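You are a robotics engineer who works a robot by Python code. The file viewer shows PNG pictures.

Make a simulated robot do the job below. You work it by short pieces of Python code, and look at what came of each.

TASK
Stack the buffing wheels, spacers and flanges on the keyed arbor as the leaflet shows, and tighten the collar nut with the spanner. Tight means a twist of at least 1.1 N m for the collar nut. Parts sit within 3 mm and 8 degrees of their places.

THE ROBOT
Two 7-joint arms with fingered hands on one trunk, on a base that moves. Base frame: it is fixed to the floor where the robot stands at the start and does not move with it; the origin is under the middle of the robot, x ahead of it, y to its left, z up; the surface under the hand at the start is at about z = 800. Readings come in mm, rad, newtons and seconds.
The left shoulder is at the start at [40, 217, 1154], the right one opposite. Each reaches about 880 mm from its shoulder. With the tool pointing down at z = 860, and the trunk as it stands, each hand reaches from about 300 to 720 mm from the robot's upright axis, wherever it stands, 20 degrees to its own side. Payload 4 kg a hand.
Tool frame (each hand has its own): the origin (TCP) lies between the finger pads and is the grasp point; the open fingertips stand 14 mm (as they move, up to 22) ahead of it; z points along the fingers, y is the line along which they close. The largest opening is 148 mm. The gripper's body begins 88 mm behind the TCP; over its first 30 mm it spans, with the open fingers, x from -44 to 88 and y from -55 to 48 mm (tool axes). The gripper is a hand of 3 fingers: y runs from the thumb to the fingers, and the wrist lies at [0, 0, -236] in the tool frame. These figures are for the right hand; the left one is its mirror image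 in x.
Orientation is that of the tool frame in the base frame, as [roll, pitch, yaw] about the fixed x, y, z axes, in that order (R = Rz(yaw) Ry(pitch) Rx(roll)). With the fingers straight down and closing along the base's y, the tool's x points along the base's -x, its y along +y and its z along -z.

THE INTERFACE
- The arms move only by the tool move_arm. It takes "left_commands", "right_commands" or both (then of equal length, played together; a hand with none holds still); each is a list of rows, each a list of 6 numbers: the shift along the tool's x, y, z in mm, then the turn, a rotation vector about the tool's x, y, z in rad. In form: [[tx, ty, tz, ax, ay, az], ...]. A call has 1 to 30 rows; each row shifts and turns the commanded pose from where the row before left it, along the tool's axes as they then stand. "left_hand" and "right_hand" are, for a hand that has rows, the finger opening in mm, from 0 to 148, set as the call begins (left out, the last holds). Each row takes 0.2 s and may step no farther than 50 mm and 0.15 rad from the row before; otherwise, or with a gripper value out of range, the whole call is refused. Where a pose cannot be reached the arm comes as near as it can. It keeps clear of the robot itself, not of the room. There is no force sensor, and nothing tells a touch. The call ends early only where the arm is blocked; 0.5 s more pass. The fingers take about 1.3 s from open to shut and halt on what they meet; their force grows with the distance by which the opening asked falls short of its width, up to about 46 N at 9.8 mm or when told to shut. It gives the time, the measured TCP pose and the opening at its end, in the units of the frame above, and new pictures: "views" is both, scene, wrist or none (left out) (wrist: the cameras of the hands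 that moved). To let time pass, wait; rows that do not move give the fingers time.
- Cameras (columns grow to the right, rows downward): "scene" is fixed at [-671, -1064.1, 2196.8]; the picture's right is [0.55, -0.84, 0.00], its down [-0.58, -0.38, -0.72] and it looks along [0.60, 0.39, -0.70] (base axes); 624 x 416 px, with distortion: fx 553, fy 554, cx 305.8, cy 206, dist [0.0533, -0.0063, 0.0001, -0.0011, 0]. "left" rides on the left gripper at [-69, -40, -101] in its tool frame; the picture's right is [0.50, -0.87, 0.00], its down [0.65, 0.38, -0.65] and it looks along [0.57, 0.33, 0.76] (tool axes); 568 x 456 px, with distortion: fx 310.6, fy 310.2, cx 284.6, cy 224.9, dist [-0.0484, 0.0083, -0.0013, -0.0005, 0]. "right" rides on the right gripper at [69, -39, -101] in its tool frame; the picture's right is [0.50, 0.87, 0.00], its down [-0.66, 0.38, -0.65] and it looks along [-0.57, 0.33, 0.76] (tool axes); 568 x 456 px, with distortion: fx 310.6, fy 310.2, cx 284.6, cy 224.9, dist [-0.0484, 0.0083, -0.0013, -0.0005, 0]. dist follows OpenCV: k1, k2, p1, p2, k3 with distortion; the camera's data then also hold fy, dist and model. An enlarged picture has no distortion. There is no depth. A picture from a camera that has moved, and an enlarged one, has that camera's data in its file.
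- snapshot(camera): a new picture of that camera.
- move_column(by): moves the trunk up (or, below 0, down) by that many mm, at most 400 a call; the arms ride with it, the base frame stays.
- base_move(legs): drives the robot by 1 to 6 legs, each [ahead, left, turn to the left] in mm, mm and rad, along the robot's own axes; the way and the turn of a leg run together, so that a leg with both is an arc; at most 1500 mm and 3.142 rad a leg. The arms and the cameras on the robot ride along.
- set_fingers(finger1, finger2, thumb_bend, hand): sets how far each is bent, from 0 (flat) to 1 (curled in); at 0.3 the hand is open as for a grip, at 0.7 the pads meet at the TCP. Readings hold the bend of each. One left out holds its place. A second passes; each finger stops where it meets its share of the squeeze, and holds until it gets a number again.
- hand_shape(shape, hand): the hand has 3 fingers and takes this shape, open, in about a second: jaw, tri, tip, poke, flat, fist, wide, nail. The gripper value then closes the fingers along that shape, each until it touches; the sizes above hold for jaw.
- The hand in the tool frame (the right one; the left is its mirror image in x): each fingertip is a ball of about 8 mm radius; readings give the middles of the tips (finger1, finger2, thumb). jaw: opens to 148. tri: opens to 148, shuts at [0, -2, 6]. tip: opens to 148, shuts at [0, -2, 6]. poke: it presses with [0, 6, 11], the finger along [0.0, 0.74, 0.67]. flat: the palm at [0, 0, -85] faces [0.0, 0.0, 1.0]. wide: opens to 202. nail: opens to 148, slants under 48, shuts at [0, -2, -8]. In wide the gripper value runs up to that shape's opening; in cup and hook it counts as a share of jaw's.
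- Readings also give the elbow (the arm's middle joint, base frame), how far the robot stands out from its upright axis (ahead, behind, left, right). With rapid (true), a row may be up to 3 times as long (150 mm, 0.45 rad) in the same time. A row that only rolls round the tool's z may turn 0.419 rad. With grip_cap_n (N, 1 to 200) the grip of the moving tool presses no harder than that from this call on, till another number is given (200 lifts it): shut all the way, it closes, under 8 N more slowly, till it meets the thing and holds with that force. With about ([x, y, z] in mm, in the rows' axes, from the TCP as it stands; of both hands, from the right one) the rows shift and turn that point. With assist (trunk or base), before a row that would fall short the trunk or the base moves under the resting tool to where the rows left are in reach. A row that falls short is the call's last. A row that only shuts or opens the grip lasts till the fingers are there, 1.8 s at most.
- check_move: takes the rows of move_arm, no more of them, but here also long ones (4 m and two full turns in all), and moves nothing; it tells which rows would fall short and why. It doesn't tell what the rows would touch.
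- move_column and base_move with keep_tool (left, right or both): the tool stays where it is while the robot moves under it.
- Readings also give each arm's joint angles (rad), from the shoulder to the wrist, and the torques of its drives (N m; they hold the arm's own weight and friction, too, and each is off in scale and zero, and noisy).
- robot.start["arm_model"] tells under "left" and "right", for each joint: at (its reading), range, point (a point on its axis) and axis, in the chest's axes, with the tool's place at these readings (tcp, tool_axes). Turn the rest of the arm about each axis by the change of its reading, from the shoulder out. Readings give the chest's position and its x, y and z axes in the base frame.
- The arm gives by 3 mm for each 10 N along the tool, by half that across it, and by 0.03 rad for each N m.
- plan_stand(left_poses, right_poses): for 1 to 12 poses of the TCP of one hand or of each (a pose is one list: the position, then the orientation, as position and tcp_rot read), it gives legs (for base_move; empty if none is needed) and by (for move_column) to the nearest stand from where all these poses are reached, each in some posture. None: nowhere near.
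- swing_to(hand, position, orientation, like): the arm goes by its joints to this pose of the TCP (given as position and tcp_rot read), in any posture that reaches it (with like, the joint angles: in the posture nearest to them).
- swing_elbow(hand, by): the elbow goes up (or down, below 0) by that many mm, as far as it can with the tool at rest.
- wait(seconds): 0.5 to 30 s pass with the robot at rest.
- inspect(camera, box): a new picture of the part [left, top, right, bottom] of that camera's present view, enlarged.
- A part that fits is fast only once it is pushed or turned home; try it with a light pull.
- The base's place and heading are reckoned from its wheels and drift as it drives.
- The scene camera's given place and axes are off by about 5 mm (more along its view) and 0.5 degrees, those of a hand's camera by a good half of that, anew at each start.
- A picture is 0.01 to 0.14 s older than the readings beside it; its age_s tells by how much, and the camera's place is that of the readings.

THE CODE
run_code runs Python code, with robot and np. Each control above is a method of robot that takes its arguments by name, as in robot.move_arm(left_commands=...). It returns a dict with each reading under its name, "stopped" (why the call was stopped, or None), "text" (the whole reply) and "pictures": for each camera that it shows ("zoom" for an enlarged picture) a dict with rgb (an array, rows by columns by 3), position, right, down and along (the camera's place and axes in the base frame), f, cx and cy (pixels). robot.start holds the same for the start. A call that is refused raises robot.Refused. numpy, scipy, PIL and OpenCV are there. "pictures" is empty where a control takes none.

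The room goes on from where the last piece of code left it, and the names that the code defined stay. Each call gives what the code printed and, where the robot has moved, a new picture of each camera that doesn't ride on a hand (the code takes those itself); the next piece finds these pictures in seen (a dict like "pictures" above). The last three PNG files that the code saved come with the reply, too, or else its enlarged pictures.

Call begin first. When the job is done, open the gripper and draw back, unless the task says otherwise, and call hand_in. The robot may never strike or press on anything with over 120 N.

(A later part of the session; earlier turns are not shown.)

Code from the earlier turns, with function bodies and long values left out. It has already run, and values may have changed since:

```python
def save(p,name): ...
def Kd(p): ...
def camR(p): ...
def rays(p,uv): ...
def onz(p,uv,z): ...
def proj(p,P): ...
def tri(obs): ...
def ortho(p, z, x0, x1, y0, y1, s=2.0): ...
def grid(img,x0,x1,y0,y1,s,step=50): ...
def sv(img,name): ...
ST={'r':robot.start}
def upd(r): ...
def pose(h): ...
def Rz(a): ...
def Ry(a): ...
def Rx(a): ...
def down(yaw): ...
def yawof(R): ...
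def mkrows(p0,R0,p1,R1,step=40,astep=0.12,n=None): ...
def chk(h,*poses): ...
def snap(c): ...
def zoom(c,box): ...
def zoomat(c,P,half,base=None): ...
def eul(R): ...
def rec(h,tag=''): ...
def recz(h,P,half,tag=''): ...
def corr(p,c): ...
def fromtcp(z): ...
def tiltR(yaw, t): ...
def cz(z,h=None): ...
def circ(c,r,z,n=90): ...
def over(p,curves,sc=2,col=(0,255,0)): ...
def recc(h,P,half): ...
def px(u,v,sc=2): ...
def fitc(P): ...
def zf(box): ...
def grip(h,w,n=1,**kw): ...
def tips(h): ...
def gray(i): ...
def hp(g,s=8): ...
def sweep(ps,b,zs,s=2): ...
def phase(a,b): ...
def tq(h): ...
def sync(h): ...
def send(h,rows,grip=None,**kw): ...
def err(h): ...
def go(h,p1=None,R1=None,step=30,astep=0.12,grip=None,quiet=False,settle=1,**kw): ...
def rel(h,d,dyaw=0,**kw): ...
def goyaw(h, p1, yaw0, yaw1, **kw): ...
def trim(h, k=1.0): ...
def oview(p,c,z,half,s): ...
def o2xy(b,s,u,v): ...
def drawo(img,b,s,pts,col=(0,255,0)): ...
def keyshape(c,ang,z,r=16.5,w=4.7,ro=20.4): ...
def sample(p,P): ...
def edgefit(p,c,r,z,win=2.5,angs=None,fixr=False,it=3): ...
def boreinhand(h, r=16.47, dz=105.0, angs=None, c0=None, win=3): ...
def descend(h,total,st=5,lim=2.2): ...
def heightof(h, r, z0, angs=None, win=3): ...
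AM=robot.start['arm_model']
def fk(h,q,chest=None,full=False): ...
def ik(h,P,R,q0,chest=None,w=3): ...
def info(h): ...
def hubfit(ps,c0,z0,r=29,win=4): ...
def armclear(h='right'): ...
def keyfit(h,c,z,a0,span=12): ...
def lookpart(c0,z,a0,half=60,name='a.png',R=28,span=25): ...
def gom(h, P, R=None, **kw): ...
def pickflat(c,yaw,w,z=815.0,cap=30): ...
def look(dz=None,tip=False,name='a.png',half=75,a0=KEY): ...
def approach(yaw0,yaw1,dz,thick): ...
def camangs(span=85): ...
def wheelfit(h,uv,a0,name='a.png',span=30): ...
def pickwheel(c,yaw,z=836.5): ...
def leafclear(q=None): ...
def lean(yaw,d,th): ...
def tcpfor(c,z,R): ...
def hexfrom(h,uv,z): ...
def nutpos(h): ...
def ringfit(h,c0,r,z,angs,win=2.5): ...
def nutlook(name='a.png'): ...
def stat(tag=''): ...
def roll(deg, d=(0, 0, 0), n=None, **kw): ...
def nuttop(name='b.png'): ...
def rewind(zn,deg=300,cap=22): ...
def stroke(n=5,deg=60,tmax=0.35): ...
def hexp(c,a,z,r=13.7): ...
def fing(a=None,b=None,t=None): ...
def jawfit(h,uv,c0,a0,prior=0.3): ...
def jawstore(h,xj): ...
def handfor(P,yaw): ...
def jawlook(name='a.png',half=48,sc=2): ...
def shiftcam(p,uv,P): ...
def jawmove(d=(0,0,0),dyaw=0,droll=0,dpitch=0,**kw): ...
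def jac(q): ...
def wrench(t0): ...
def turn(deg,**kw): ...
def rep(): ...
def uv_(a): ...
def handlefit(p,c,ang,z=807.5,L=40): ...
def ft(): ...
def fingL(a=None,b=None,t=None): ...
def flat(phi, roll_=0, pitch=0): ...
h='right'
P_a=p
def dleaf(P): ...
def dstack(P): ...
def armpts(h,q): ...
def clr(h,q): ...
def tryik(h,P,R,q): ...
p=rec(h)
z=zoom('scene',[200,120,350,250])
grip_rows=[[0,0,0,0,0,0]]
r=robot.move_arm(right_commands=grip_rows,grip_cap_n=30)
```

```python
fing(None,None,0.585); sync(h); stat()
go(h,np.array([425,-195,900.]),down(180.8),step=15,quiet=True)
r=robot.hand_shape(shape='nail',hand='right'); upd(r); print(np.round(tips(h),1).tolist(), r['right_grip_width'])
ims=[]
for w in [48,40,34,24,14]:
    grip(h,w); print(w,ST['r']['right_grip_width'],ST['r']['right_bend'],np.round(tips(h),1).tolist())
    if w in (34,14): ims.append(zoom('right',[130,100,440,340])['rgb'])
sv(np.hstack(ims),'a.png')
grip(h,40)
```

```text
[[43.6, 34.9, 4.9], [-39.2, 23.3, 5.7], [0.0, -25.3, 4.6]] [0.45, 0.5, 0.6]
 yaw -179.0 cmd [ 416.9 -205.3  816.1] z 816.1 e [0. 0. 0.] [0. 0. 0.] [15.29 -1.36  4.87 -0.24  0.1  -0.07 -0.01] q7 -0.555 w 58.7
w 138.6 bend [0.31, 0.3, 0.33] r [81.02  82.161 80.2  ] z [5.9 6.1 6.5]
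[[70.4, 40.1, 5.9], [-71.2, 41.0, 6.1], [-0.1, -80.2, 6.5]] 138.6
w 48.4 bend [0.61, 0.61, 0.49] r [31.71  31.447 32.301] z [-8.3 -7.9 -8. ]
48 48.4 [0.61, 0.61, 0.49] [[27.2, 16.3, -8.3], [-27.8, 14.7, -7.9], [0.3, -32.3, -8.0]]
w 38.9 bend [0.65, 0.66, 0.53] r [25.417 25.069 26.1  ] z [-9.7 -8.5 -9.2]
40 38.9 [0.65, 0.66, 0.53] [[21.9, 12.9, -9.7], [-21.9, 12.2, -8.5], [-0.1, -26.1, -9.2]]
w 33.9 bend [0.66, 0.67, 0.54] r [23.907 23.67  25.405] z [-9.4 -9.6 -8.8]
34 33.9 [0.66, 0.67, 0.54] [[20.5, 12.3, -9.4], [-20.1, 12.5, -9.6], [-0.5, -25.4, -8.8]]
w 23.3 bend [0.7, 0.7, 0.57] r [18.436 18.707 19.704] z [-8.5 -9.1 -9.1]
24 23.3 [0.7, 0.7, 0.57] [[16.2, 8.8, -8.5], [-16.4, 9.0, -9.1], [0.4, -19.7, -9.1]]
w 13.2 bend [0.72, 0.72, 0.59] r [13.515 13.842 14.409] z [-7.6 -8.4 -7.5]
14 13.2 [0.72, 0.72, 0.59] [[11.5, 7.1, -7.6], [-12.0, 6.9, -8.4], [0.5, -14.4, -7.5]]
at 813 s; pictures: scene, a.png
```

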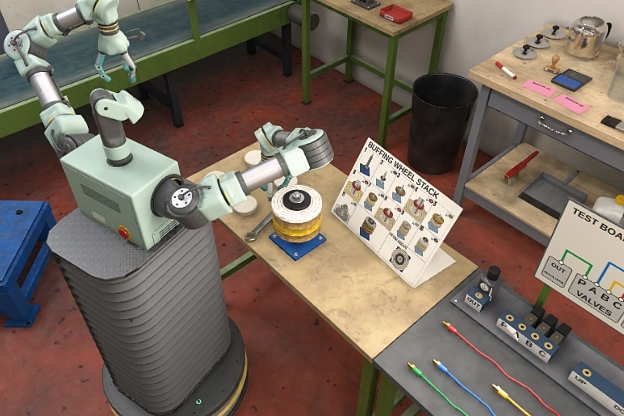

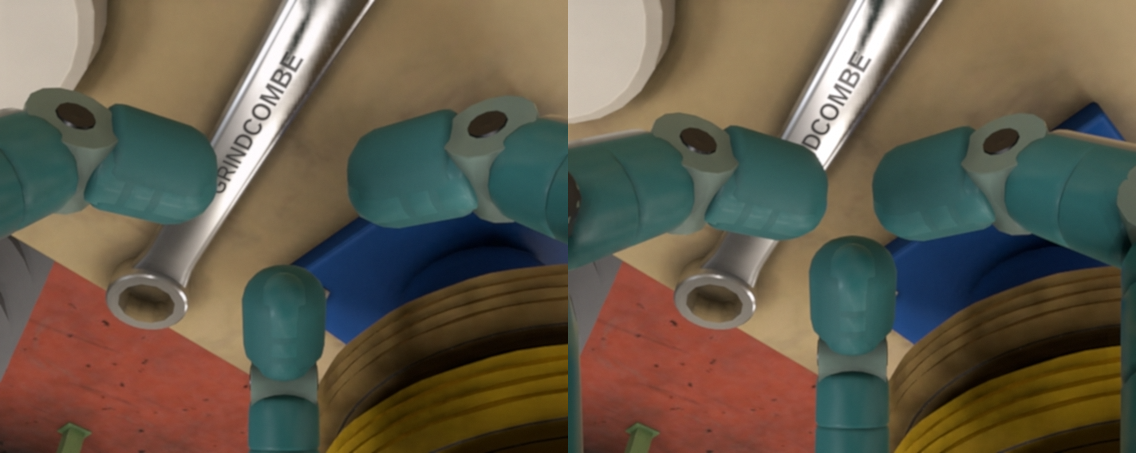

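```python
r=robot.hand_shape(shape='jaw',hand='right'); upd(r)
fing(0.49,0.49,0.57)
p=rec(h)
sv(grid(ortho(p,807,250,560,-290,-120,3.0),250,560,-290,-120,3.0,step=20),'a.png')
qr=np.array(ST['r']['right_joint angles'])
print('rear pair')
q=qr
for P,R in [((520,-100,950),down(120)),((560,-50,900),flat(10,0,60)),((550,-43,850),flat(-15,0,25)),((598,-56,828),flat(-15,0,25)),((598,-56,1000),flat(-15,0,25))]: q=tryik('right',P,R,q)
print('left pair')
q=qr
for P,R in [((520,-100,950),down(90)),((514,60,850),down(-15)),((520,10,850),flat(75,0,25)),((530,56,828),flat(75,0,25)),((530,56,1000),flat(75,0,25))]: q=tryik('right',P,R,q)
print('rear lay'); q=tryik('right',(614,2,830),down(255),qr)
sc=robot.snapshot(camera='scene')['pictures']['scene']
for uv in [(280,129),(186,178)]: print(onz(sc,uv,800))
```

```text
[[41.1, 24.2, 5.4], [-41.0, 23.5, 6.3], [0.3, -35.5, 6.1]] [0.49, 0.49, 0.56]
rear pair
r [ 520 -100  950] [ 1.94  0.37 -2.07  1.6  -1.63  1.45  0.14] 0.0 elb [ 372. -321. 1271.] {'stack': 206, 'leaf': 316, 'z': 1038}
r [560 -50 900] [ 1.87  0.32 -2.16  1.89 -2.35  1.12  1.32] 0.0 elb [ 384. -304. 1245.] {'stack': 199, 'leaf': 337, 'z': 976}
r [550 -43 850] [ 1.81 -0.25 -2.52  1.84 -2.81  1.75  2.17] 35.9 elb [ 385. -105. 1215.] {'stack': 249, 'leaf': 377, 'z': 906}
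r [598 -56 828] [ 1.73 -0.17 -2.52  1.64 -2.81  1.61  2.06] 43.2 elb [ 396. -133. 1187.] {'stack': 222, 'leaf': 355, 'z': 885}
r [ 598  -56 1000] [ 2.08 -0.04 -2.4   1.96 -2.81  1.67  2.01] 0.0 elb [ 368. -178. 1315.] {'stack': 259, 'leaf': 375, 'z': 1037}
left pair
r [ 520 -100  950] [ 1.94  0.37 -2.07  1.6  -1.63  1.45  0.67] 0.0 elb [ 372. -321. 1271.] {'stack': 206, 'leaf': 316, 'z': 1038}
r [514  60 850] [ 1.72 -0.04 -2.07  1.29 -1.65  1.34  2.69] 0.0 elb [ 402. -172. 1195.] {'stack': 212, 'leaf': 381, 'z': 938}
r [520  10 850] [ 1.6   0.51 -2.36  1.71 -1.79 -0.39  0.27] 0.0 elb [ 370. -373. 1145.] {'stack': 37, 'leaf': 220, 'z': 887}
r [530  56 828] [ 1.52  0.39 -2.31  1.6  -1.7  -0.37  0.2 ] 0.0 elb [ 385. -332. 1120.] {'stack': 49, 'leaf': 232, 'z': 865}
r [ 530   56 1000] [ 1.9   0.47 -2.26  1.84 -1.9  -0.2   0.56] 0.0 elb [ 364. -359. 1248.] {'stack': 164, 'leaf': 303, 'z': 1037}
rear lay
r [614   2 830] [ 1.59 -0.08 -2.1   0.76 -1.58  1.46 -2.54] 0.0 elb [ 402. -161. 1148.] {'stack': 182, 'leaf': 344, 'z': 918}
[859.7    68.662 800.   ]
[407.948 187.983 800.   ]
at 816 s; pictures: scene, a.png
```

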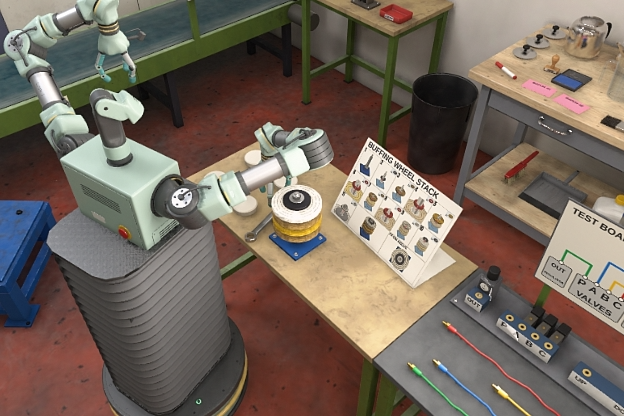

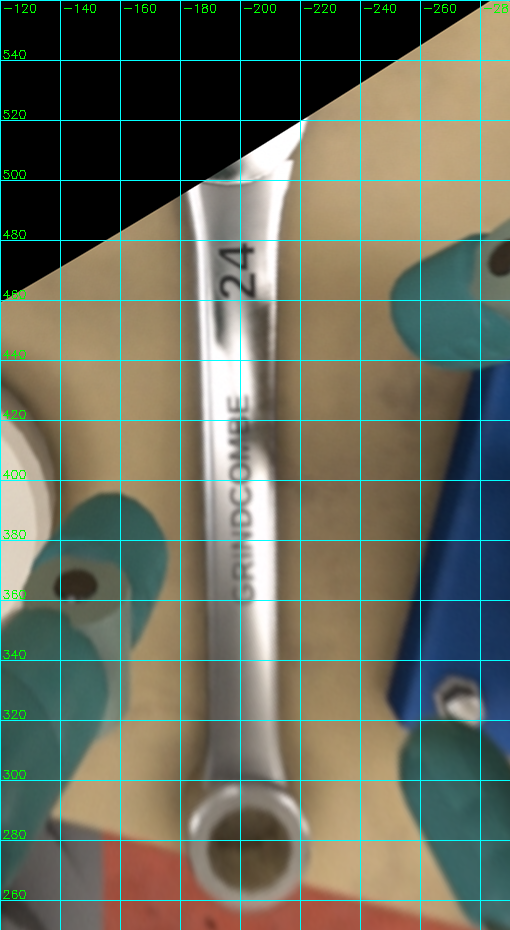

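```python
rng=np.random.default_rng(0)
def search(h,P,R,n=25):
    rg=np.array(AM[h]['range']); out=[]
    for i in range(n):
        q0=rng.uniform(rg[:,0],rg[:,1])
        o=ik(h,np.array(P,float),R,q0)
        if o[1]<1.0:
            q=o[0]; m=np.minimum(q-rg[:,0],rg[:,1]-q).min(); out.append((m,q,clr(h,q),fk(h,q,full=True)[2][3]))
    out.sort(key=lambda t:-t[0])
    print(h,P,len(out))
    for m,q,c,e in out[:6]: print('  ',round(m,2),np.round(q,2),c,np.round(e))
search('right',(598,-56,828),flat(-15,0,25),40)
search('right',(530,56,828),flat(75,0,35))
search('left',(598,-56,828),flat(-15,0,25))
search('left',(485,-119,828),flat(-105,0,25))
search('right',(471,-493,1000),flat(33))
search('left',(454,-171,1000),flat(-27))
search('left',(556,-327,1000),flat(-87))
```

```text
right (598, -56, 828) 8
   0.62 [ 0.79  0.22 -1.29  1.72  2.15  2.03  0.77] {'stack': 18, 'leaf': 275, 'z': 865} [ 303. -265.  906.]
   0.59 [ 0.96  0.24 -1.53  1.72  2.27  2.1   0.94] {'stack': 0, 'leaf': 265, 'z': 865} [ 338. -274.  951.]
   0.5 [ 0.55  0.1  -0.95  1.72  2.03  1.82  0.56] {'stack': 85, 'leaf': 318, 'z': 853} [ 246. -228.  854.]
   0.47 [ 0.51  0.07 -0.89  1.72 -0.03 -1.78 -1.51] {'stack': 100, 'leaf': 328, 'z': 846} [ 235. -217.  846.]
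   0.41 [ 0.45  0.01 -0.78  1.72  1.99  1.69  0.48] {'stack': 126, 'leaf': 331, 'z': 835} [ 217. -198.  836.]
   0.24 [ 0.31 -0.16 -0.55  1.72 -0.34 -1.46 -1.94] {'stack': 189, 'leaf': 331, 'z': 823} [ 175. -143.  823.]
right (530, 56, 828) 16
   0.88 [ 1.03  0.5  -1.37  1.64 -1.91  0.7  -0.56] {'stack': 0, 'leaf': 221, 'z': 878} [ 329. -364.  989.]
   0.86 [ 1.25  0.51 -1.71  1.64 -1.71  0.41 -0.44] {'stack': 12, 'leaf': 225, 'z': 878} [ 355. -366. 1046.]
   0.78 [ 0.85  0.44 -1.08  1.64 -2.08  0.94 -0.7 ] {'stack': 0, 'leaf': 223, 'z': 878} [ 306. -348.  943.]
   0.61 [ 1.4   0.47 -1.96  1.64 -1.48  0.2  -0.42] {'stack': 44, 'leaf': 234, 'z': 878} [ 372. -355. 1089.]
   0.39 [ 1.51  0.42 -2.14  1.64  2.47 -0.05  2.13] {'stack': 65, 'leaf': 243, 'z': 878} [ 382. -340. 1120.]
   0.38 [ 1.54  0.4  -2.19  1.64  0.39  0.04 -2.09] {'stack': 70, 'leaf': 246, 'z': 878} [ 385. -335. 1129.]
left (598, -56, 828) 8
   0.63 [ 1.03  0.23 -1.62  1.71  0.31 -1.48 -1.2 ] {'stack': 250, 'leaf': 331, 'z': 865} [351. 273. 968.]
   0.49 [ 1.36  0.14 -2.08  1.71  0.47 -1.5  -0.73] {'stack': 250, 'leaf': 331, 'z': 865} [ 394.  242. 1065.]
   0.4 [ 1.42  0.1  -2.16  1.71  0.49 -1.5  -0.65] {'stack': 250, 'leaf': 331, 'z': 865} [ 399.  231. 1083.]
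   0.37 [ 0.56  0.1  -0.96  1.71  2.49  1.32  0.49] {'stack': 250, 'leaf': 331, 'z': 854} [249. 228. 855.]
   0.36 [ 0.4  -0.05 -0.71  1.71  0.02 -1.22 -2.24] {'stack': 250, 'leaf': 331, 'z': 829} [204. 182. 830.]
   0.24 [ 1.1   0.23 -1.71  1.71  2.62  1.49  1.17] {'stack': 250, 'leaf': 331, 'z': 865} [361. 271. 986.]
left (485, -119, 828) 11
   0.68 [ 1.22  0.28 -1.73  1.21 -0.75  0.89 -1.86] {'stack': 244, 'leaf': 326, 'z': 865} [ 376.  290. 1029.]
   0.59 [ 0.84  0.19 -0.95  1.21  2.19 -1.38  2.26] {'stack': 244, 'leaf': 326, 'z': 865} [323. 263. 927.]
   0.54 [ 1.37  0.23 -2.02  1.21 -0.31  0.83 -2.11] {'stack': 244, 'leaf': 326, 'z': 865} [ 391.  277. 1069.]
   0.53 [ 0.77  0.13 -0.76  1.21  2.09 -1.54  2.35] {'stack': 244, 'leaf': 326, 'z': 865} [309. 243. 908.]
   0.51 [ 0.75  0.11 -0.72  1.21 -2.01  1.58 -1.71] {'stack': 244, 'leaf': 326, 'z': 865} [306. 238. 904.]
   0.42 [ 0.69  0.02 -0.52  1.21 -2.26  1.77 -1.81] {'stack': 244, 'leaf': 326, 'z': 865} [292. 209. 889.]
right (471, -493, 1000) 15
   0.91 [-0.08  0.79  0.65  1.6  -1.42  1.27 -1.46] {'stack': 125, 'leaf': 160, 'z': 912} [  44. -488.  912.]
   0.91 [-0.06  0.78  0.67  1.6  -1.46  1.29 -1.46] {'stack': 125, 'leaf': 160, 'z': 908} [  48. -484.  908.]
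   0.91 [-0.18  0.89  0.58  1.6  -1.21  1.11 -1.51] {'stack': 125, 'leaf': 160, 'z': 938} [  25. -509.  939.]
   0.84 [ 0.06  1.68 -0.76  1.6  -2.02 -1.06  0.89] {'stack': 125, 'leaf': 160, 'z': 999} [  61. -580. 1177.]
   0.81 [ 0.17  1.67 -0.85  1.6  -2.05 -1.04  0.91] {'stack': 125, 'leaf': 160, 'z': 999} [  58. -580. 1173.]
   0.62 [ 1.27  1.64 -1.84  1.6  -2.24 -0.95  0.99] {'stack': 125, 'leaf': 160, 'z': 999} [  40. -581. 1149.]
left (454, -171, 1000) 10
   0.42 [ 0.91  0.01 -1.57  2.09  1.99  1.83  0.69] {'stack': 126, 'leaf': 340, 'z': 932} [330. 193. 932.]
   0.41 [ 0.78  0.01 -1.45  2.09 -0.1  -1.7  -1.5 ] {'stack': 126, 'leaf': 340, 'z': 897} [299. 190. 898.]
   0.39 [ 1.15 -0.01 -1.78  2.09  0.22 -2.05 -0.93] {'stack': 126, 'leaf': 340, 'z': 991} [ 371.  185. 1001.]
   0.37 [ 0.59 -0.03 -1.28  2.09  2.05  1.52  0.48] {'stack': 126, 'leaf': 340, 'z': 858} [251. 177. 858.]
   0.34 [ 1.32 -0.06 -1.93  2.09  0.41 -2.19 -0.64] {'stack': 126, 'leaf': 340, 'z': 999} [ 389.  169. 1055.]
   0.28 [ 0.38 -0.12 -1.1   2.09 -0.3  -1.3  -2.1 ] {'stack': 126, 'leaf': 340, 'z': 827} [187. 148. 827.]
left (556, -327, 1000) 14
   0.22 [ 1.17 -0.18 -1.32  0.85 -0.62  0.62 -1.79] {'stack': 126, 'leaf': 170, 'z': 999} [ 369.  125. 1023.]
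   0.21 [ 1.13 -0.19 -1.24  0.85 -0.77  0.64 -1.72] {'stack': 126, 'leaf': 170, 'z': 998} [ 365.  122. 1015.]
   0.21 [ 1.42 -0.19 -1.94  0.85  0.54  0.67 -2.42] {'stack': 126, 'leaf': 170, 'z': 1000} [ 388.  121. 1092.]
   0.21 [ 1.12 -0.19 -1.19  0.85  2.63 -0.66  1.79] {'stack': 126, 'leaf': 170, 'z': 994} [ 362.  120. 1010.]
   0.2 [ 1.09 -0.2  -1.12  0.85 -0.97  0.69 -1.65] {'stack': 126, 'leaf': 170, 'z': 989} [ 358.  117. 1004.]
   0.18 [ 1.05 -0.22 -1.03  0.85  2.39 -0.74  1.92] {'stack': 126, 'leaf': 170, 'z': 982} [352. 112. 996.]
at 816 s; pictures: none, as the robot has not moved
```

```python
r=robot.move_arm(right_commands=[[0]*6],grip_cap_n=8); upd(r)
go(h,np.array([420,-198,835.]),down(180.6),step=20,quiet=True); stat(); print(ST['r']['right_elbow'],armclear())
go(h,np.array([420,-197.5,820.]),down(180.6),step=8,quiet=True); stat()
go(h,np.array([420,-197.5,814.0]),down(180.6),step=3,quiet=True); stat(); print(ST['r']['right_elbow'],armclear())
save(rec(h),'a.png')
fing(None,None,0.675); stat()
save(rec(h),'b.png')
```

```text
yaw -179.4 cmd [ 420. -198.  835.] z 834.5 e [ 1.  -2.2 -0.5] [ 0.1  0.3 -0.1] [15.73 -1.    5.07 -0.08 -0.04 -0.14  0.08] q7 -0.576 w 55.5
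[335.6, -424.9, 1216.0] 126
 yaw -179.4 cmd [ 420.  -197.5  820. ] z 820.1 e [0.4 0.2 0.1] [ 0.1  0.3 -0.3] [15.84 -1.71  4.84  0.01 -0.06 -0.18  0.06] q7 -0.555 w 55.5
 yaw -179.4 cmd [ 420.  -197.5  814. ] z 815.1 e [1.  0.1 1.1] [-0.2  0.2 -0.1] [14.62 -2.11  3.93 -0.18  0.1  -0.29  0.02] q7 -0.55 w 55.1
[340.3, -421.2, 1199.9] 113
[[40.1, 23.0, 5.7], [-41.0, 22.6, 5.8], [0.0, -31.9, 8.2]] [0.5, 0.49, 0.6]
 yaw -179.4 cmd [ 420.  -197.5  814. ] z 813.6 e [ 2.3  2.  -0.4] [ 0.6  0.1 -0. ] [13.63 -0.27  2.83 -0.71 -0.22  0.37  0.01] q7 -0.557 w 51.8
at 821 s; pictures: scene, a.png, b.png
```

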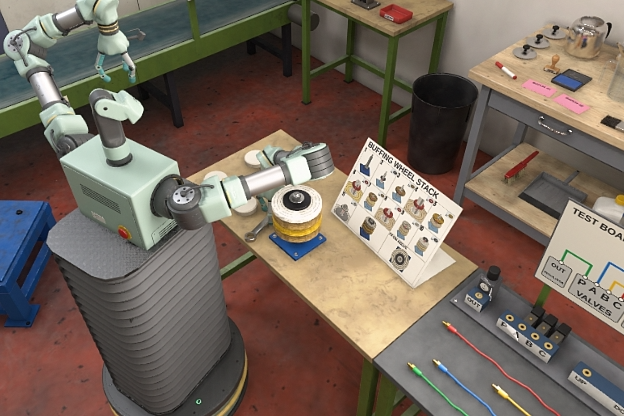

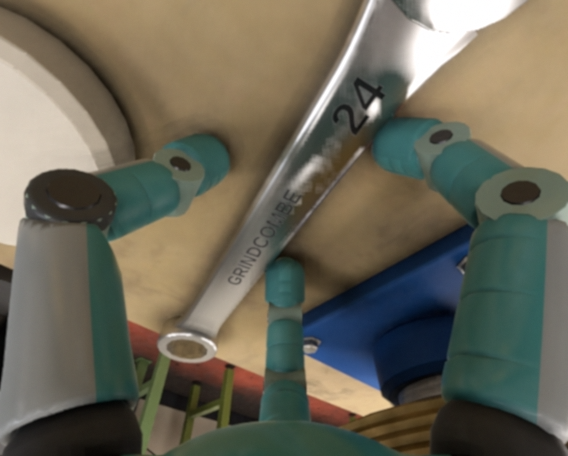

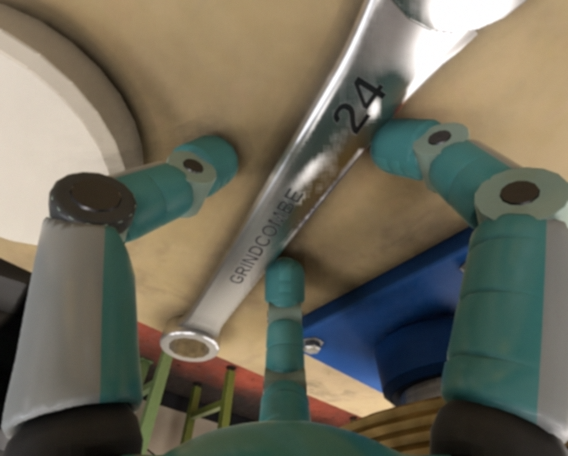

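```python
go(h,np.array([420,-197.5,815.8]),down(180.6),step=3,quiet=True); stat(); tips(h)
fing(None,None,0.675); stat()
save(rec(h),'b.png')
```

```text
yaw -179.4 cmd [ 420.  -197.5  815.8] z 813.6 e [ 2.3  2.  -2.2] [ 0.5  0.2 -0. ] [14.64 -1.24  2.93 -0.45 -0.25  0.4   0.05] q7 -0.555 w 52.8
w 52.8 bend [0.49, 0.49, 0.6] r [47.848 46.816 30.1  ] z [6.1 5.8 7.8]
[[40.5, 23.7, 5.2], [-41.0, 22.6, 5.8], [0.5, -28.9, 8.6]] [0.49, 0.49, 0.62]
 yaw -179.4 cmd [ 420.  -197.5  815.8] z 817.6 e [1.5 1.4 1.8] [ 0.5  0.1 -0. ] [14.61 -0.35  2.71 -0.05 -0.18  0.58  0.07] q7 -0.559 w 51.4
at 822 s; pictures: scene, b.png
```

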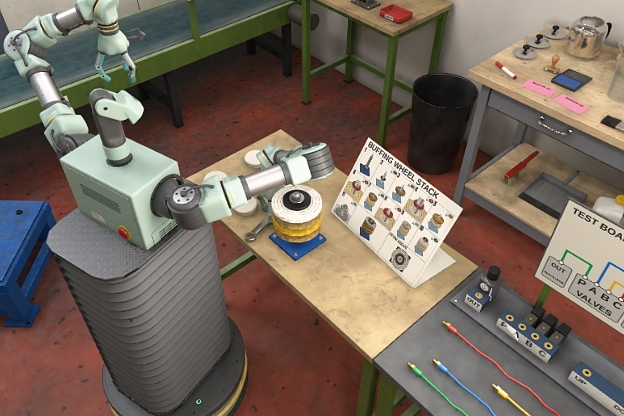

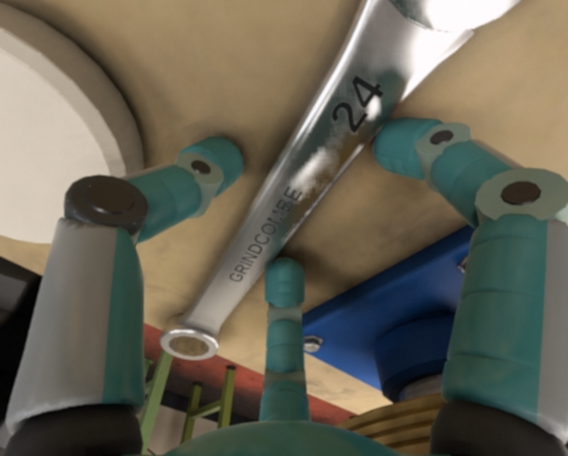

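```python
go(h,np.array([420,-197.5,824]),down(180.6),step=5,quiet=True); stat(); tips(h)
fing(0.49,0.49,0.635); stat()
go(h,np.array([420,-197.5,818]),down(180.6),step=3,quiet=True); stat()
go(h,np.array([420,-197.5,815.6]),down(180.6),step=3,quiet=True); stat(); tips(h)
save(rec(h),'a.png')
fing(None,None,0.68); stat()
save(rec(h),'b.png')
```

```text
yaw -179.4 cmd [ 420.  -197.5  824. ] z 825.0 e [1.3 0.6 1. ] [-0.   0.2 -0.1] [16.12 -1.62  4.96 -0.48  0.08 -0.05 -0.01] q7 -0.56 w 49.5
w 49.5 bend [0.49, 0.49, 0.63] r [46.925 46.816 26.203] z [5.2 5.8 8.9]
[[40.5, 23.7, 5.2], [-41.0, 22.6, 5.8], [-1.0, -21.0, 6.1]] [0.49, 0.49, 0.63]
 yaw -179.4 cmd [ 420.  -197.5  824. ] z 824.6 e [1.6 0.5 0.6] [-0.   0.3 -0.1] [16.31 -1.51  5.14 -0.06  0.01 -0.06  0.01] q7 -0.56 w 45.3
 yaw -179.4 cmd [ 420.  -197.5  818. ] z 816.3 e [ 1.6 -0.8 -1.7] [-0.   0.3 -0.1] [15.7  -1.73  4.88  0.26 -0.06 -0.11  0.04] q7 -0.553 w 45.0
 yaw -179.4 cmd [ 420.  -197.5  815.6] z 815.3 e [ 1.1 -0.8 -0.3] [-0.   0.2 -0.1] [15.71 -1.75  4.62  0.07 -0.02 -0.11  0.04] q7 -0.552 w 45.2
w 45.2 bend [0.49, 0.49, 0.63] r [46.925 46.816 21.024] z [5.2 5.8 6.1]
[[41.3, 25.1, 6.0], [-40.6, 24.8, 6.0], [-0.2, -11.8, 6.8]] [0.48, 0.49, 0.68]
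 yaw -179.4 cmd [ 420.  -197.5  815.6] z 814.6 e [ 0.9  0.4 -1. ] [ 0.1  0.2 -0.1] [15.   -0.91  3.43 -0.58 -0.15  0.26  0.06] q7 -0.552 w 40.3
at 827 s; pictures: scene, a.png, b.png
```

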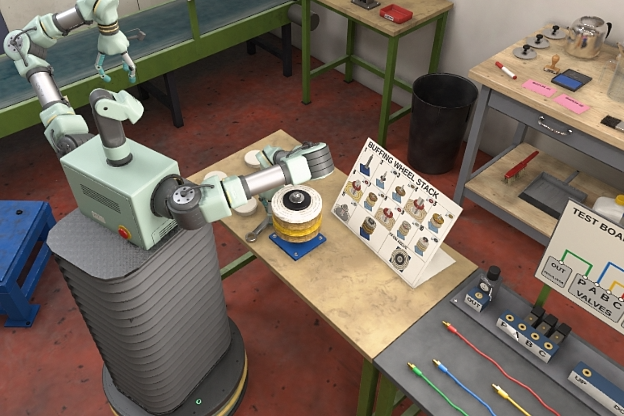

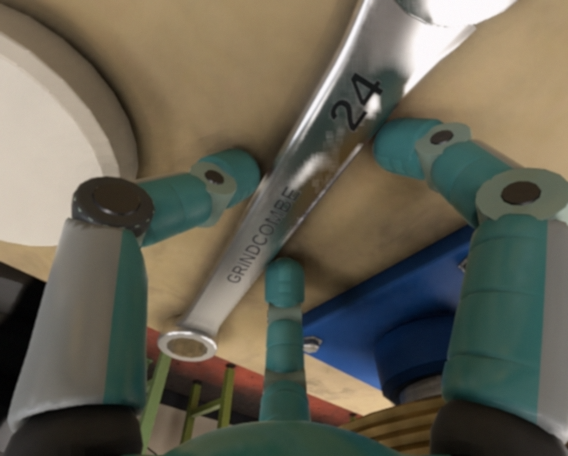

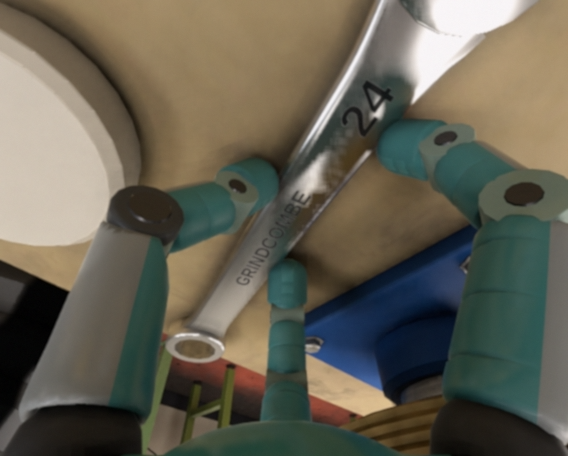

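```python
go(h,np.array([420,-197.5,823.5]),down(180.6),step=3,quiet=True); stat(); tips(h); print(np.round(tips(h),1).tolist())
save(rec(h),'a.png')
r=robot.wait(seconds=3); upd(r); print(np.round(tips(h),1).tolist())
save(rec(h),'b.png')
z=zoom('scene',[230,200,300,260]); save(z,'c.png')
```

```text
yaw -179.4 cmd [ 420.  -197.5  823.5] z 823.2 e [ 0.8 -0.8 -0.3] [-0.   0.3 -0.1] [16.47 -1.01  5.4  -0.01  0.09 -0.2   0.  ] q7 -0.559 w 36.1
w 36.1 bend [0.5, 0.49, 0.68] r [44.14  47.062 13.231] z [6.1 6.4 5.4]
w 36.1 bend [0.5, 0.49, 0.68] r [44.14  47.062 13.231] z [6.1 6.4 5.4]
[[39.4, 19.9, 6.1], [-40.6, 23.8, 6.4], [-0.9, -13.2, 5.4]]
w 35.2 bend [0.51, 0.49, 0.68] r [44.55  45.826 12.207] z [6.2 5.8 6.2]
[[40.2, 19.2, 6.2], [-39.1, 23.9, 5.8], [-0.4, -12.2, 6.2]]
at 831 s; pictures: scene, a.png, b.png, c.png
```

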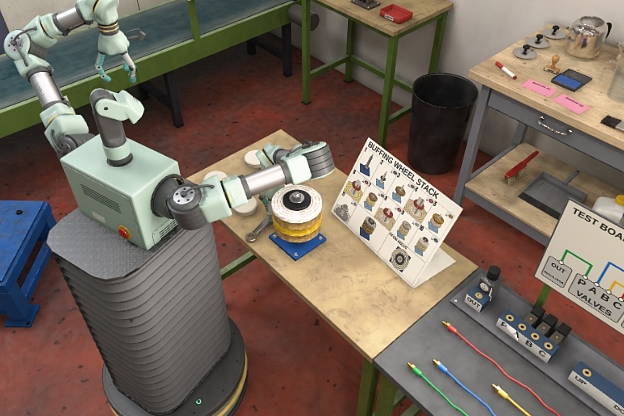

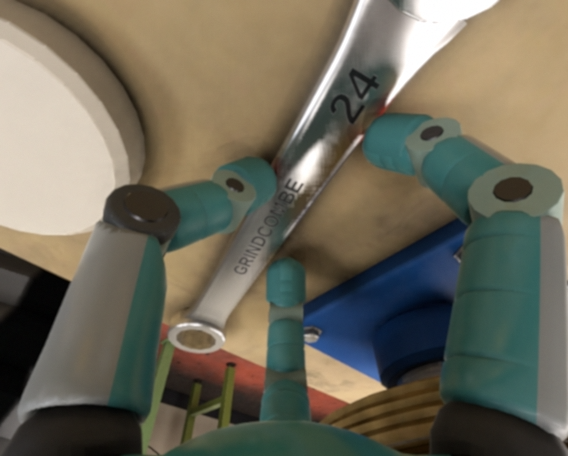

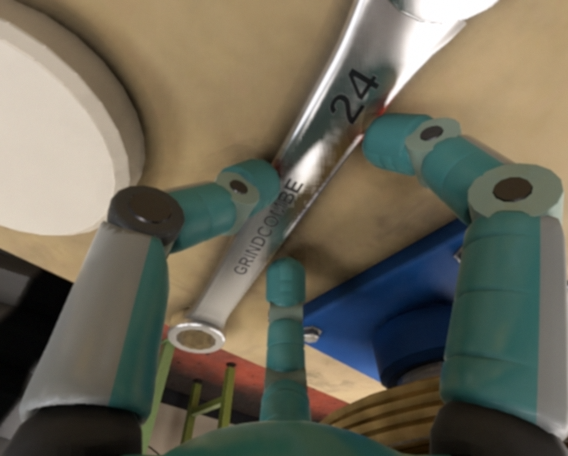

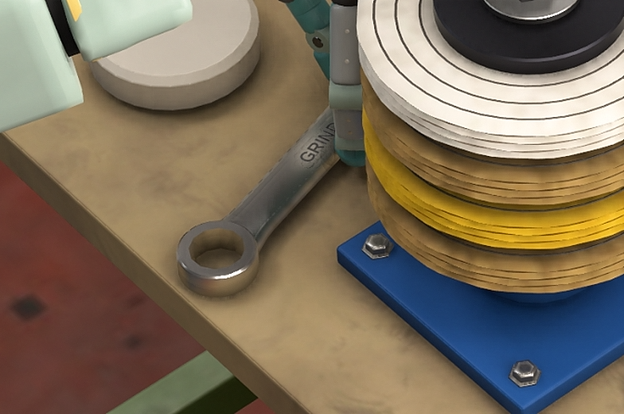

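```python
fing(0.49,0.49,0.63)
go(h,np.array([420,-197.5,815.8]),down(180.6),step=3,quiet=True); stat(); print(np.round(tips(h),1).tolist())
fing(None,None,0.685); stat()
go(h,np.array([420,-197.5,816.6]),down(180.6),step=3,quiet=True)
go(h,np.array([432,-203,816.6]),down(168),step=4,astep=0.04,quiet=True); stat(); print(np.round(tips(h),1).tolist(),armclear())
save(rec(h),'a.png')
```

```text
[[40.8, 23.4, 6.1], [-39.1, 23.9, 5.8], [-0.3, -19.6, 6.7]] [0.49, 0.49, 0.63]
 yaw -179.4 cmd [ 420.  -197.5  815.8] z 815.2 e [ 1.1  0.  -0.6] [-0.1  0.2 -0.1] [15.64 -1.73  5.14  0.16  0.07 -0.24  0.07] q7 -0.548 w 45.1
w 45.1 bend [0.49, 0.49, 0.63] r [46.702 46.315 20.6  ] z [6.  6.  6.4]
[[40.3, 23.6, 6.0], [-40.2, 23.0, 6.0], [0.0, -20.6, 6.4]]
[[41.1, 25.3, 6.2], [-40.9, 25.2, 4.7], [0.3, -11.8, 6.6]] [0.49, 0.48, 0.68]
 yaw -179.4 cmd [ 420.  -197.5  815.8] z 816.6 e [1.1 2.3 0.8] [ 0.1  0.2 -0. ] [15.06 -1.26  3.7  -0.38 -0.04  0.33  0.09] q7 -0.55 w 39.9
 yaw 168.0 cmd [ 432.  -203.   816.6] z 816.6 e [-0.3  1.   0. ] [0.  0.5 0.6] [15.21 -0.45  5.06 -0.65  0.02 -0.01  0.22] q7 -0.412 w 40.1
w 40.1 bend [0.48, 0.48, 0.68] r [48.157 48.725 12.01 ] z [6.2 5.4 5.5]
[[41.4, 24.6, 6.2], [-42.0, 24.7, 5.4], [-0.5, -12.0, 5.5]] 110
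at 837 s; pictures: scene, a.png
```

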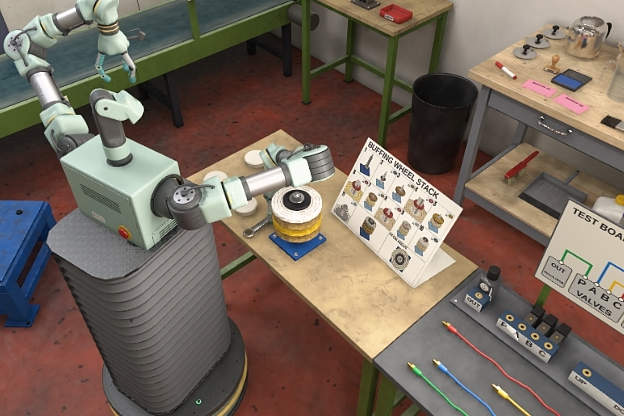

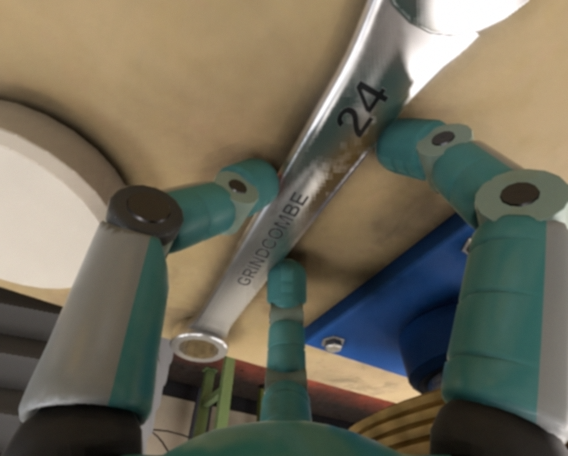

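```python
go(h,np.array([490,-213,816.6]),down(165),step=8,astep=0.04,quiet=True); stat(); print(np.round(tips(h),1).tolist(),armclear())
go(h,np.array([490,-213,818]),down(165),step=8,astep=0.04,quiet=True)
fing(0.46,0.46,0.6); 
go(h,np.array([495,-205,900.]),down(165),step=15,quiet=True); stat()
fing(0.35,0.35,0.35)
go(h,np.array([540,-200,960.]),down(165),step=25,quiet=True); stat()
p=rec(h); P_b=p; save(p,'b.png')
sv(grid(ortho(p,807,320,640,-310,-110,3.0),320,640,-310,-110,3.0,step=20),'a.png')
```

```text
yaw 165.0 cmd [ 490.  -213.   816.6] z 816.4 e [ 0.3  0.2 -0.2] [ 0.1  0.2 -0.2] [16.2  -0.41  4.47 -1.67 -0.47 -0.36  0.13] q7 -0.572 w 40.6
w 40.6 bend [0.49, 0.48, 0.69] r [47.283 48.237 13.913] z [4.2 6.6 7.9]
[[41.2, 23.2, 4.2], [-42.4, 23.0, 6.6], [0.6, -13.9, 7.9]] 121
[[46.1, 26.1, 6.0], [-44.1, 26.5, 6.1], [-0.4, -26.0, 5.8]] [0.46, 0.46, 0.6]
 yaw 165.0 cmd [ 495. -205.  900.] z 899.8 e [-0.2 -0.8 -0.2] [ 0.   0.  -0.2] [18.22 -2.19  5.74 -1.75  0.13  0.01 -0.04] q7 -0.648 w 54.7
[[59.1, 33.9, 6.0], [-57.9, 33.9, 5.4], [-0.4, -60.2, 9.2]] [0.38, 0.38, 0.42]
 yaw 165.0 cmd [ 540. -200.  960.] z 959.1 e [ 3.1 -0.6 -0.9] [ 0.1  0.2 -0.2] [19.11 -2.18  5.64 -2.2   0.05  0.   -0.04] q7 -0.876 w 110.8
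at 846 s; pictures: scene, b.png, a.png
```

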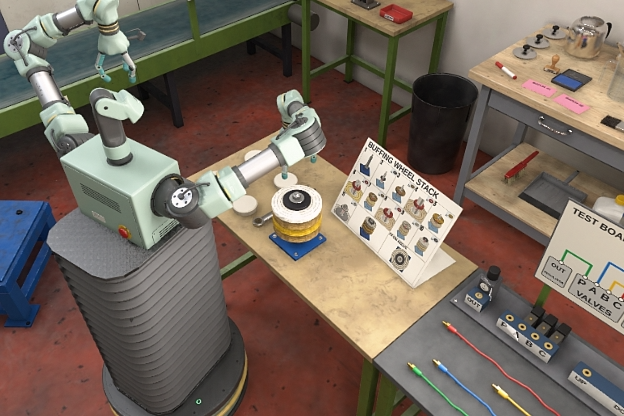

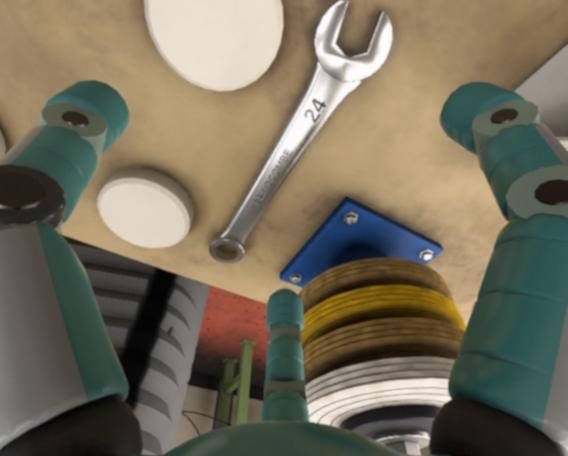

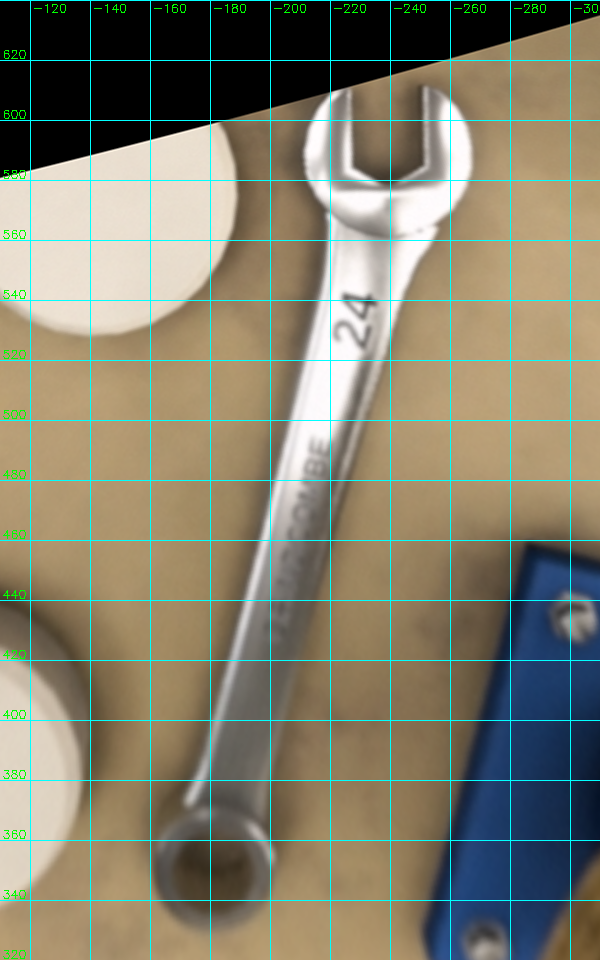

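```python
r=robot.hand_shape(shape='nail',hand='right'); upd(r)
grip(h,48,grip_cap_n=10); print(np.round(tips(h),1).tolist())
go(h,np.array([471.5,-218.3,850.]),down(166.3),step=25,quiet=True); stat(); print(armclear(),ST['r']['right_joint angles'])
go(h,np.array([471.5,-218.3,816.]),down(166.3),step=12,quiet=True); stat(); print(armclear())
save(rec(h),'a.png')
for z_ in [808,804,802]:
    go(h,np.array([471.5,-218.3,z_]),down(166.3),step=4,quiet=True); stat()
print(np.round(tips(h),1).tolist(),armclear())
save(rec(h),'b.png')
```

```text
w 47.6 bend [0.61, 0.61, 0.5] r [31.183 32.07  32.408] z [-7.6 -8.  -7.5]
[[27.0, 15.6, -7.6], [-27.5, 16.5, -8.0], [-0.7, -32.4, -7.5]]
 yaw 166.3 cmd [ 471.5 -218.3  850. ] z 849.6 e [ 1.4 -0.5 -0.4] [-0.2  0.1 -0.5] [16.68 -1.2   5.12 -0.65  0.05 -0.16  0.05] q7 -0.567 w 47.7
138 [1.827, 0.681, -2.185, 1.873, -1.859, 1.279, -0.567]
 yaw 166.3 cmd [ 471.5 -218.3  816. ] z 815.8 e [ 0.5 -0.9 -0.2] [-0.1  0.2  0.1] [17.02 -0.92  5.39 -0.28 -0.02 -0.16  0.02] q7 -0.541 w 47.7
114
 yaw 166.3 cmd [ 471.5 -218.3  808. ] z 806.7 e [ 2.3 -0.8 -1.3] [-0.1  0.2  0. ] [16.97 -1.27  5.35 -0.56 -0.05 -0.13  0.1 ] q7 -0.538 w 47.7
 yaw 166.3 cmd [ 471.5 -218.3  804. ] z 801.9 e [ 1.7 -0.7 -2.1] [-0.1  0.3  0.1] [17.23 -1.49  5.66 -0.8  -0.04 -0.17  0.08] q7 -0.531 w 47.7
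 yaw 166.3 cmd [ 471.5 -218.3  802. ] z 800.1 e [ 2.1 -0.5 -1.9] [-0.1  0.2  0.1] [17.26 -0.61  5.   -0.05  0.   -0.11  0.05] q7 -0.529 w 47.8
w 47.8 bend [0.61, 0.61, 0.49] r [31.183 32.07  31.9  ] z [-7.6 -8.  -8.2]
[[27.0, 15.6, -7.6], [-27.5, 16.5, -8.0], [0.0, -31.9, -8.2]] 104
at 854 s; pictures: scene, a.png, b.png
```

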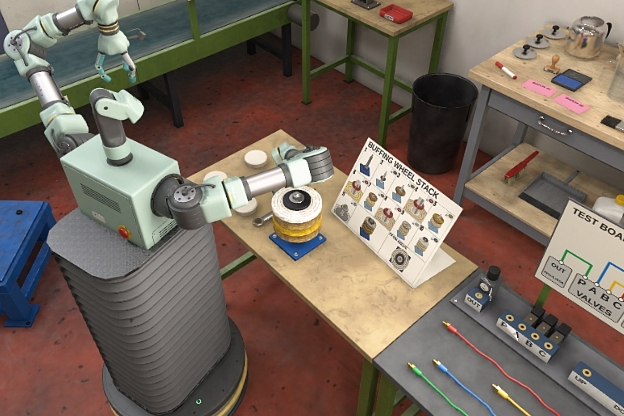

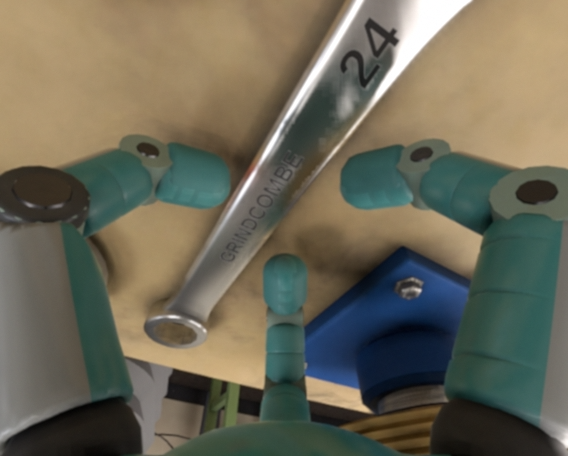

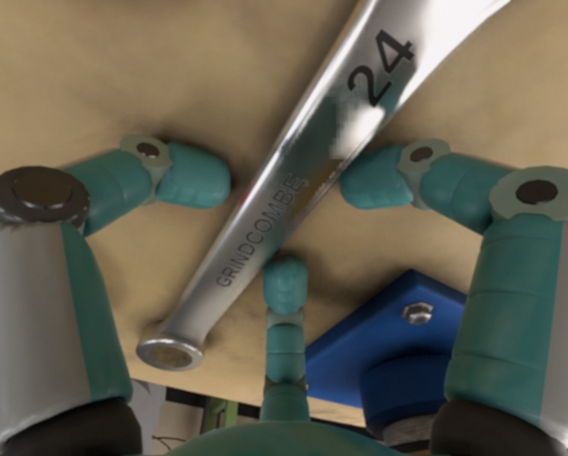

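```python
for z_ in [801,800]:
    go(h,np.array([471.5,-218.3,z_]),down(166.3),step=4,quiet=True); stat()
    if ST['r']['right_joint torques'][0]<16.2: break
grip(h,0,grip_cap_n=5); stat(); print(np.round(tips(h),1).tolist())
save(rec(h),'a.png')
go(h,np.array([471.5,-218.3,810]),down(166.3),step=5,quiet=True); stat(); print(np.round(tips(h),1).tolist())
save(rec(h),'b.png')
z=zoom('scene',[235,180,305,240]); save(z,'c.png')
```

```text
yaw 166.3 cmd [ 471.5 -218.3  801. ] z 800.1 e [ 1.7 -0.1 -0.9] [-0.1  0.2  0.1] [16.73 -1.44  5.43 -0.19 -0.01 -0.09  0.06] q7 -0.525 w 48.0
 yaw 166.3 cmd [ 471.5 -218.3  800. ] z 800.5 e [ 1.3 -1.   0.5] [-0.1  0.2  0.1] [16.35 -1.52  5.14 -0.8  -0.06 -0.24  0.01] q7 -0.525 w 48.3
 yaw 166.3 cmd [ 471.5 -218.3  800. ] z 800.5 e [ 1.7 -0.7  0.5] [0.  0.2 0.1] [16.33 -0.63  4.51 -0.05  0.12 -0.06 -0.04] q7 -0.527 w 33.9
w 33.9 bend [0.65, 0.66, 0.55] r [25.464 23.991 25.516] z [-7.3 -8.2 -6.5]
[[21.4, 13.8, -7.3], [-19.9, 13.4, -8.2], [0.9, -25.5, -6.5]]
 yaw 166.3 cmd [ 471.5 -218.3  810. ] z 809.1 e [ 1.2 -1.  -0.9] [-0.1  0.2  0.1] [17.55 -1.35  5.31 -0.52  0.05 -0.05  0.01] q7 -0.536 w 24.4
w 24.4 bend [0.74, 0.65, 0.52] r [ 7.855 25.845 27.007] z [-8.7 -8.1 -8.3]
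[[6.7, 4.1, -8.7], [-22.1, 13.4, -8.1], [-0.6, -27.0, -8.3]]
at 858 s; pictures: scene, a.png, b.png, c.png
```

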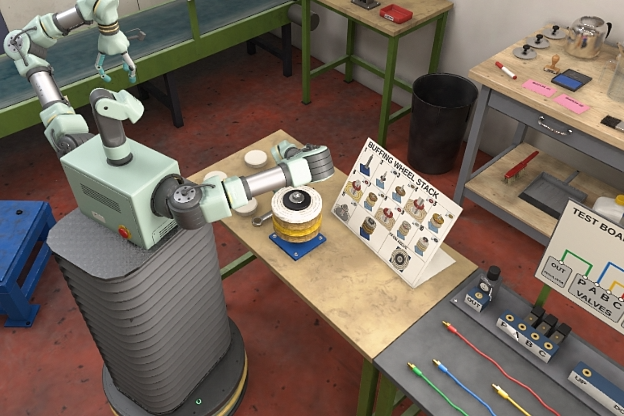

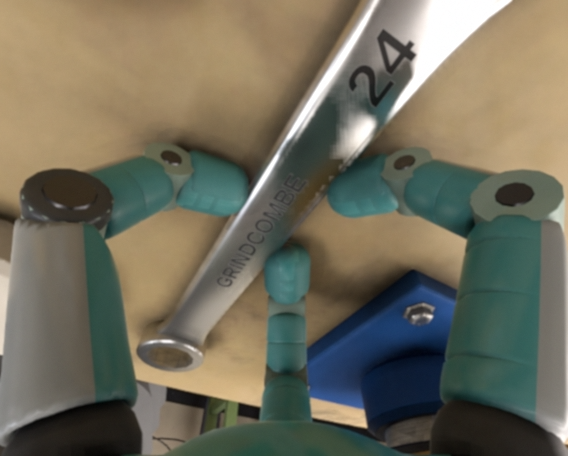

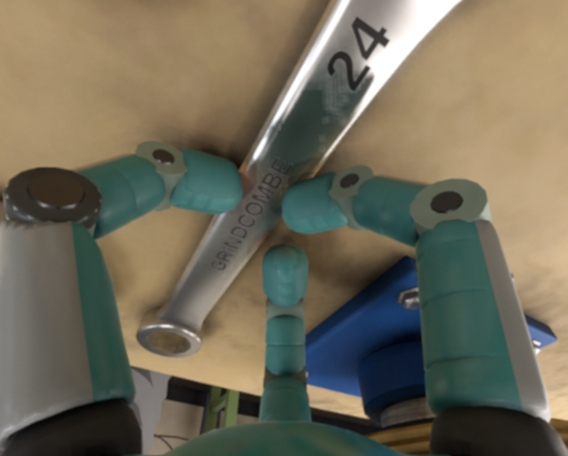

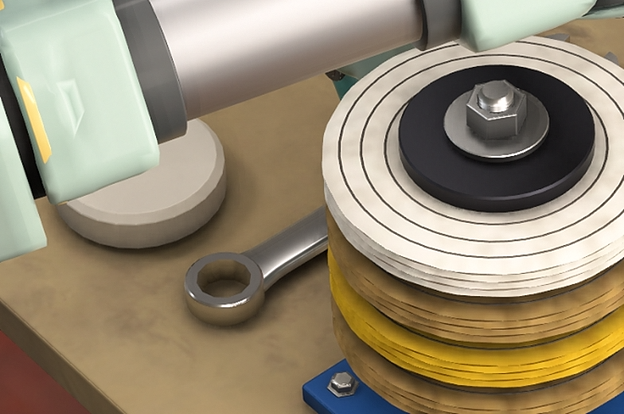

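```python
grip(h,48,grip_cap_n=22); sync(h)
go(h,np.array([480,-213,870.]),down(166.3),step=15,quiet=True)
r=robot.hand_shape(shape='jaw',hand='right'); upd(r)
fing(0.49,0.49,0.63); stat()
p=rec(h); P_b=p; save(p,'b.png')
sv(grid(ortho(p,807,320,600,-290,-130,3.0),320,600,-290,-130,3.0,step=20),'a.png')
```

```text
[[45.1, 25.9, 7.9], [-46.2, 25.9, 8.0], [0.3, -25.0, 7.6]] [0.46, 0.45, 0.63]
 yaw 166.3 cmd [ 480. -213.  870.] z 871.7 e [-0.2  2.   1.7] [ 0.  -0.1  0.1] [17.59 -1.6   5.75 -0.82  0.04 -0.09  0.03] q7 -0.602 w 52.8
at 863 s; pictures: scene, b.png, a.png
```

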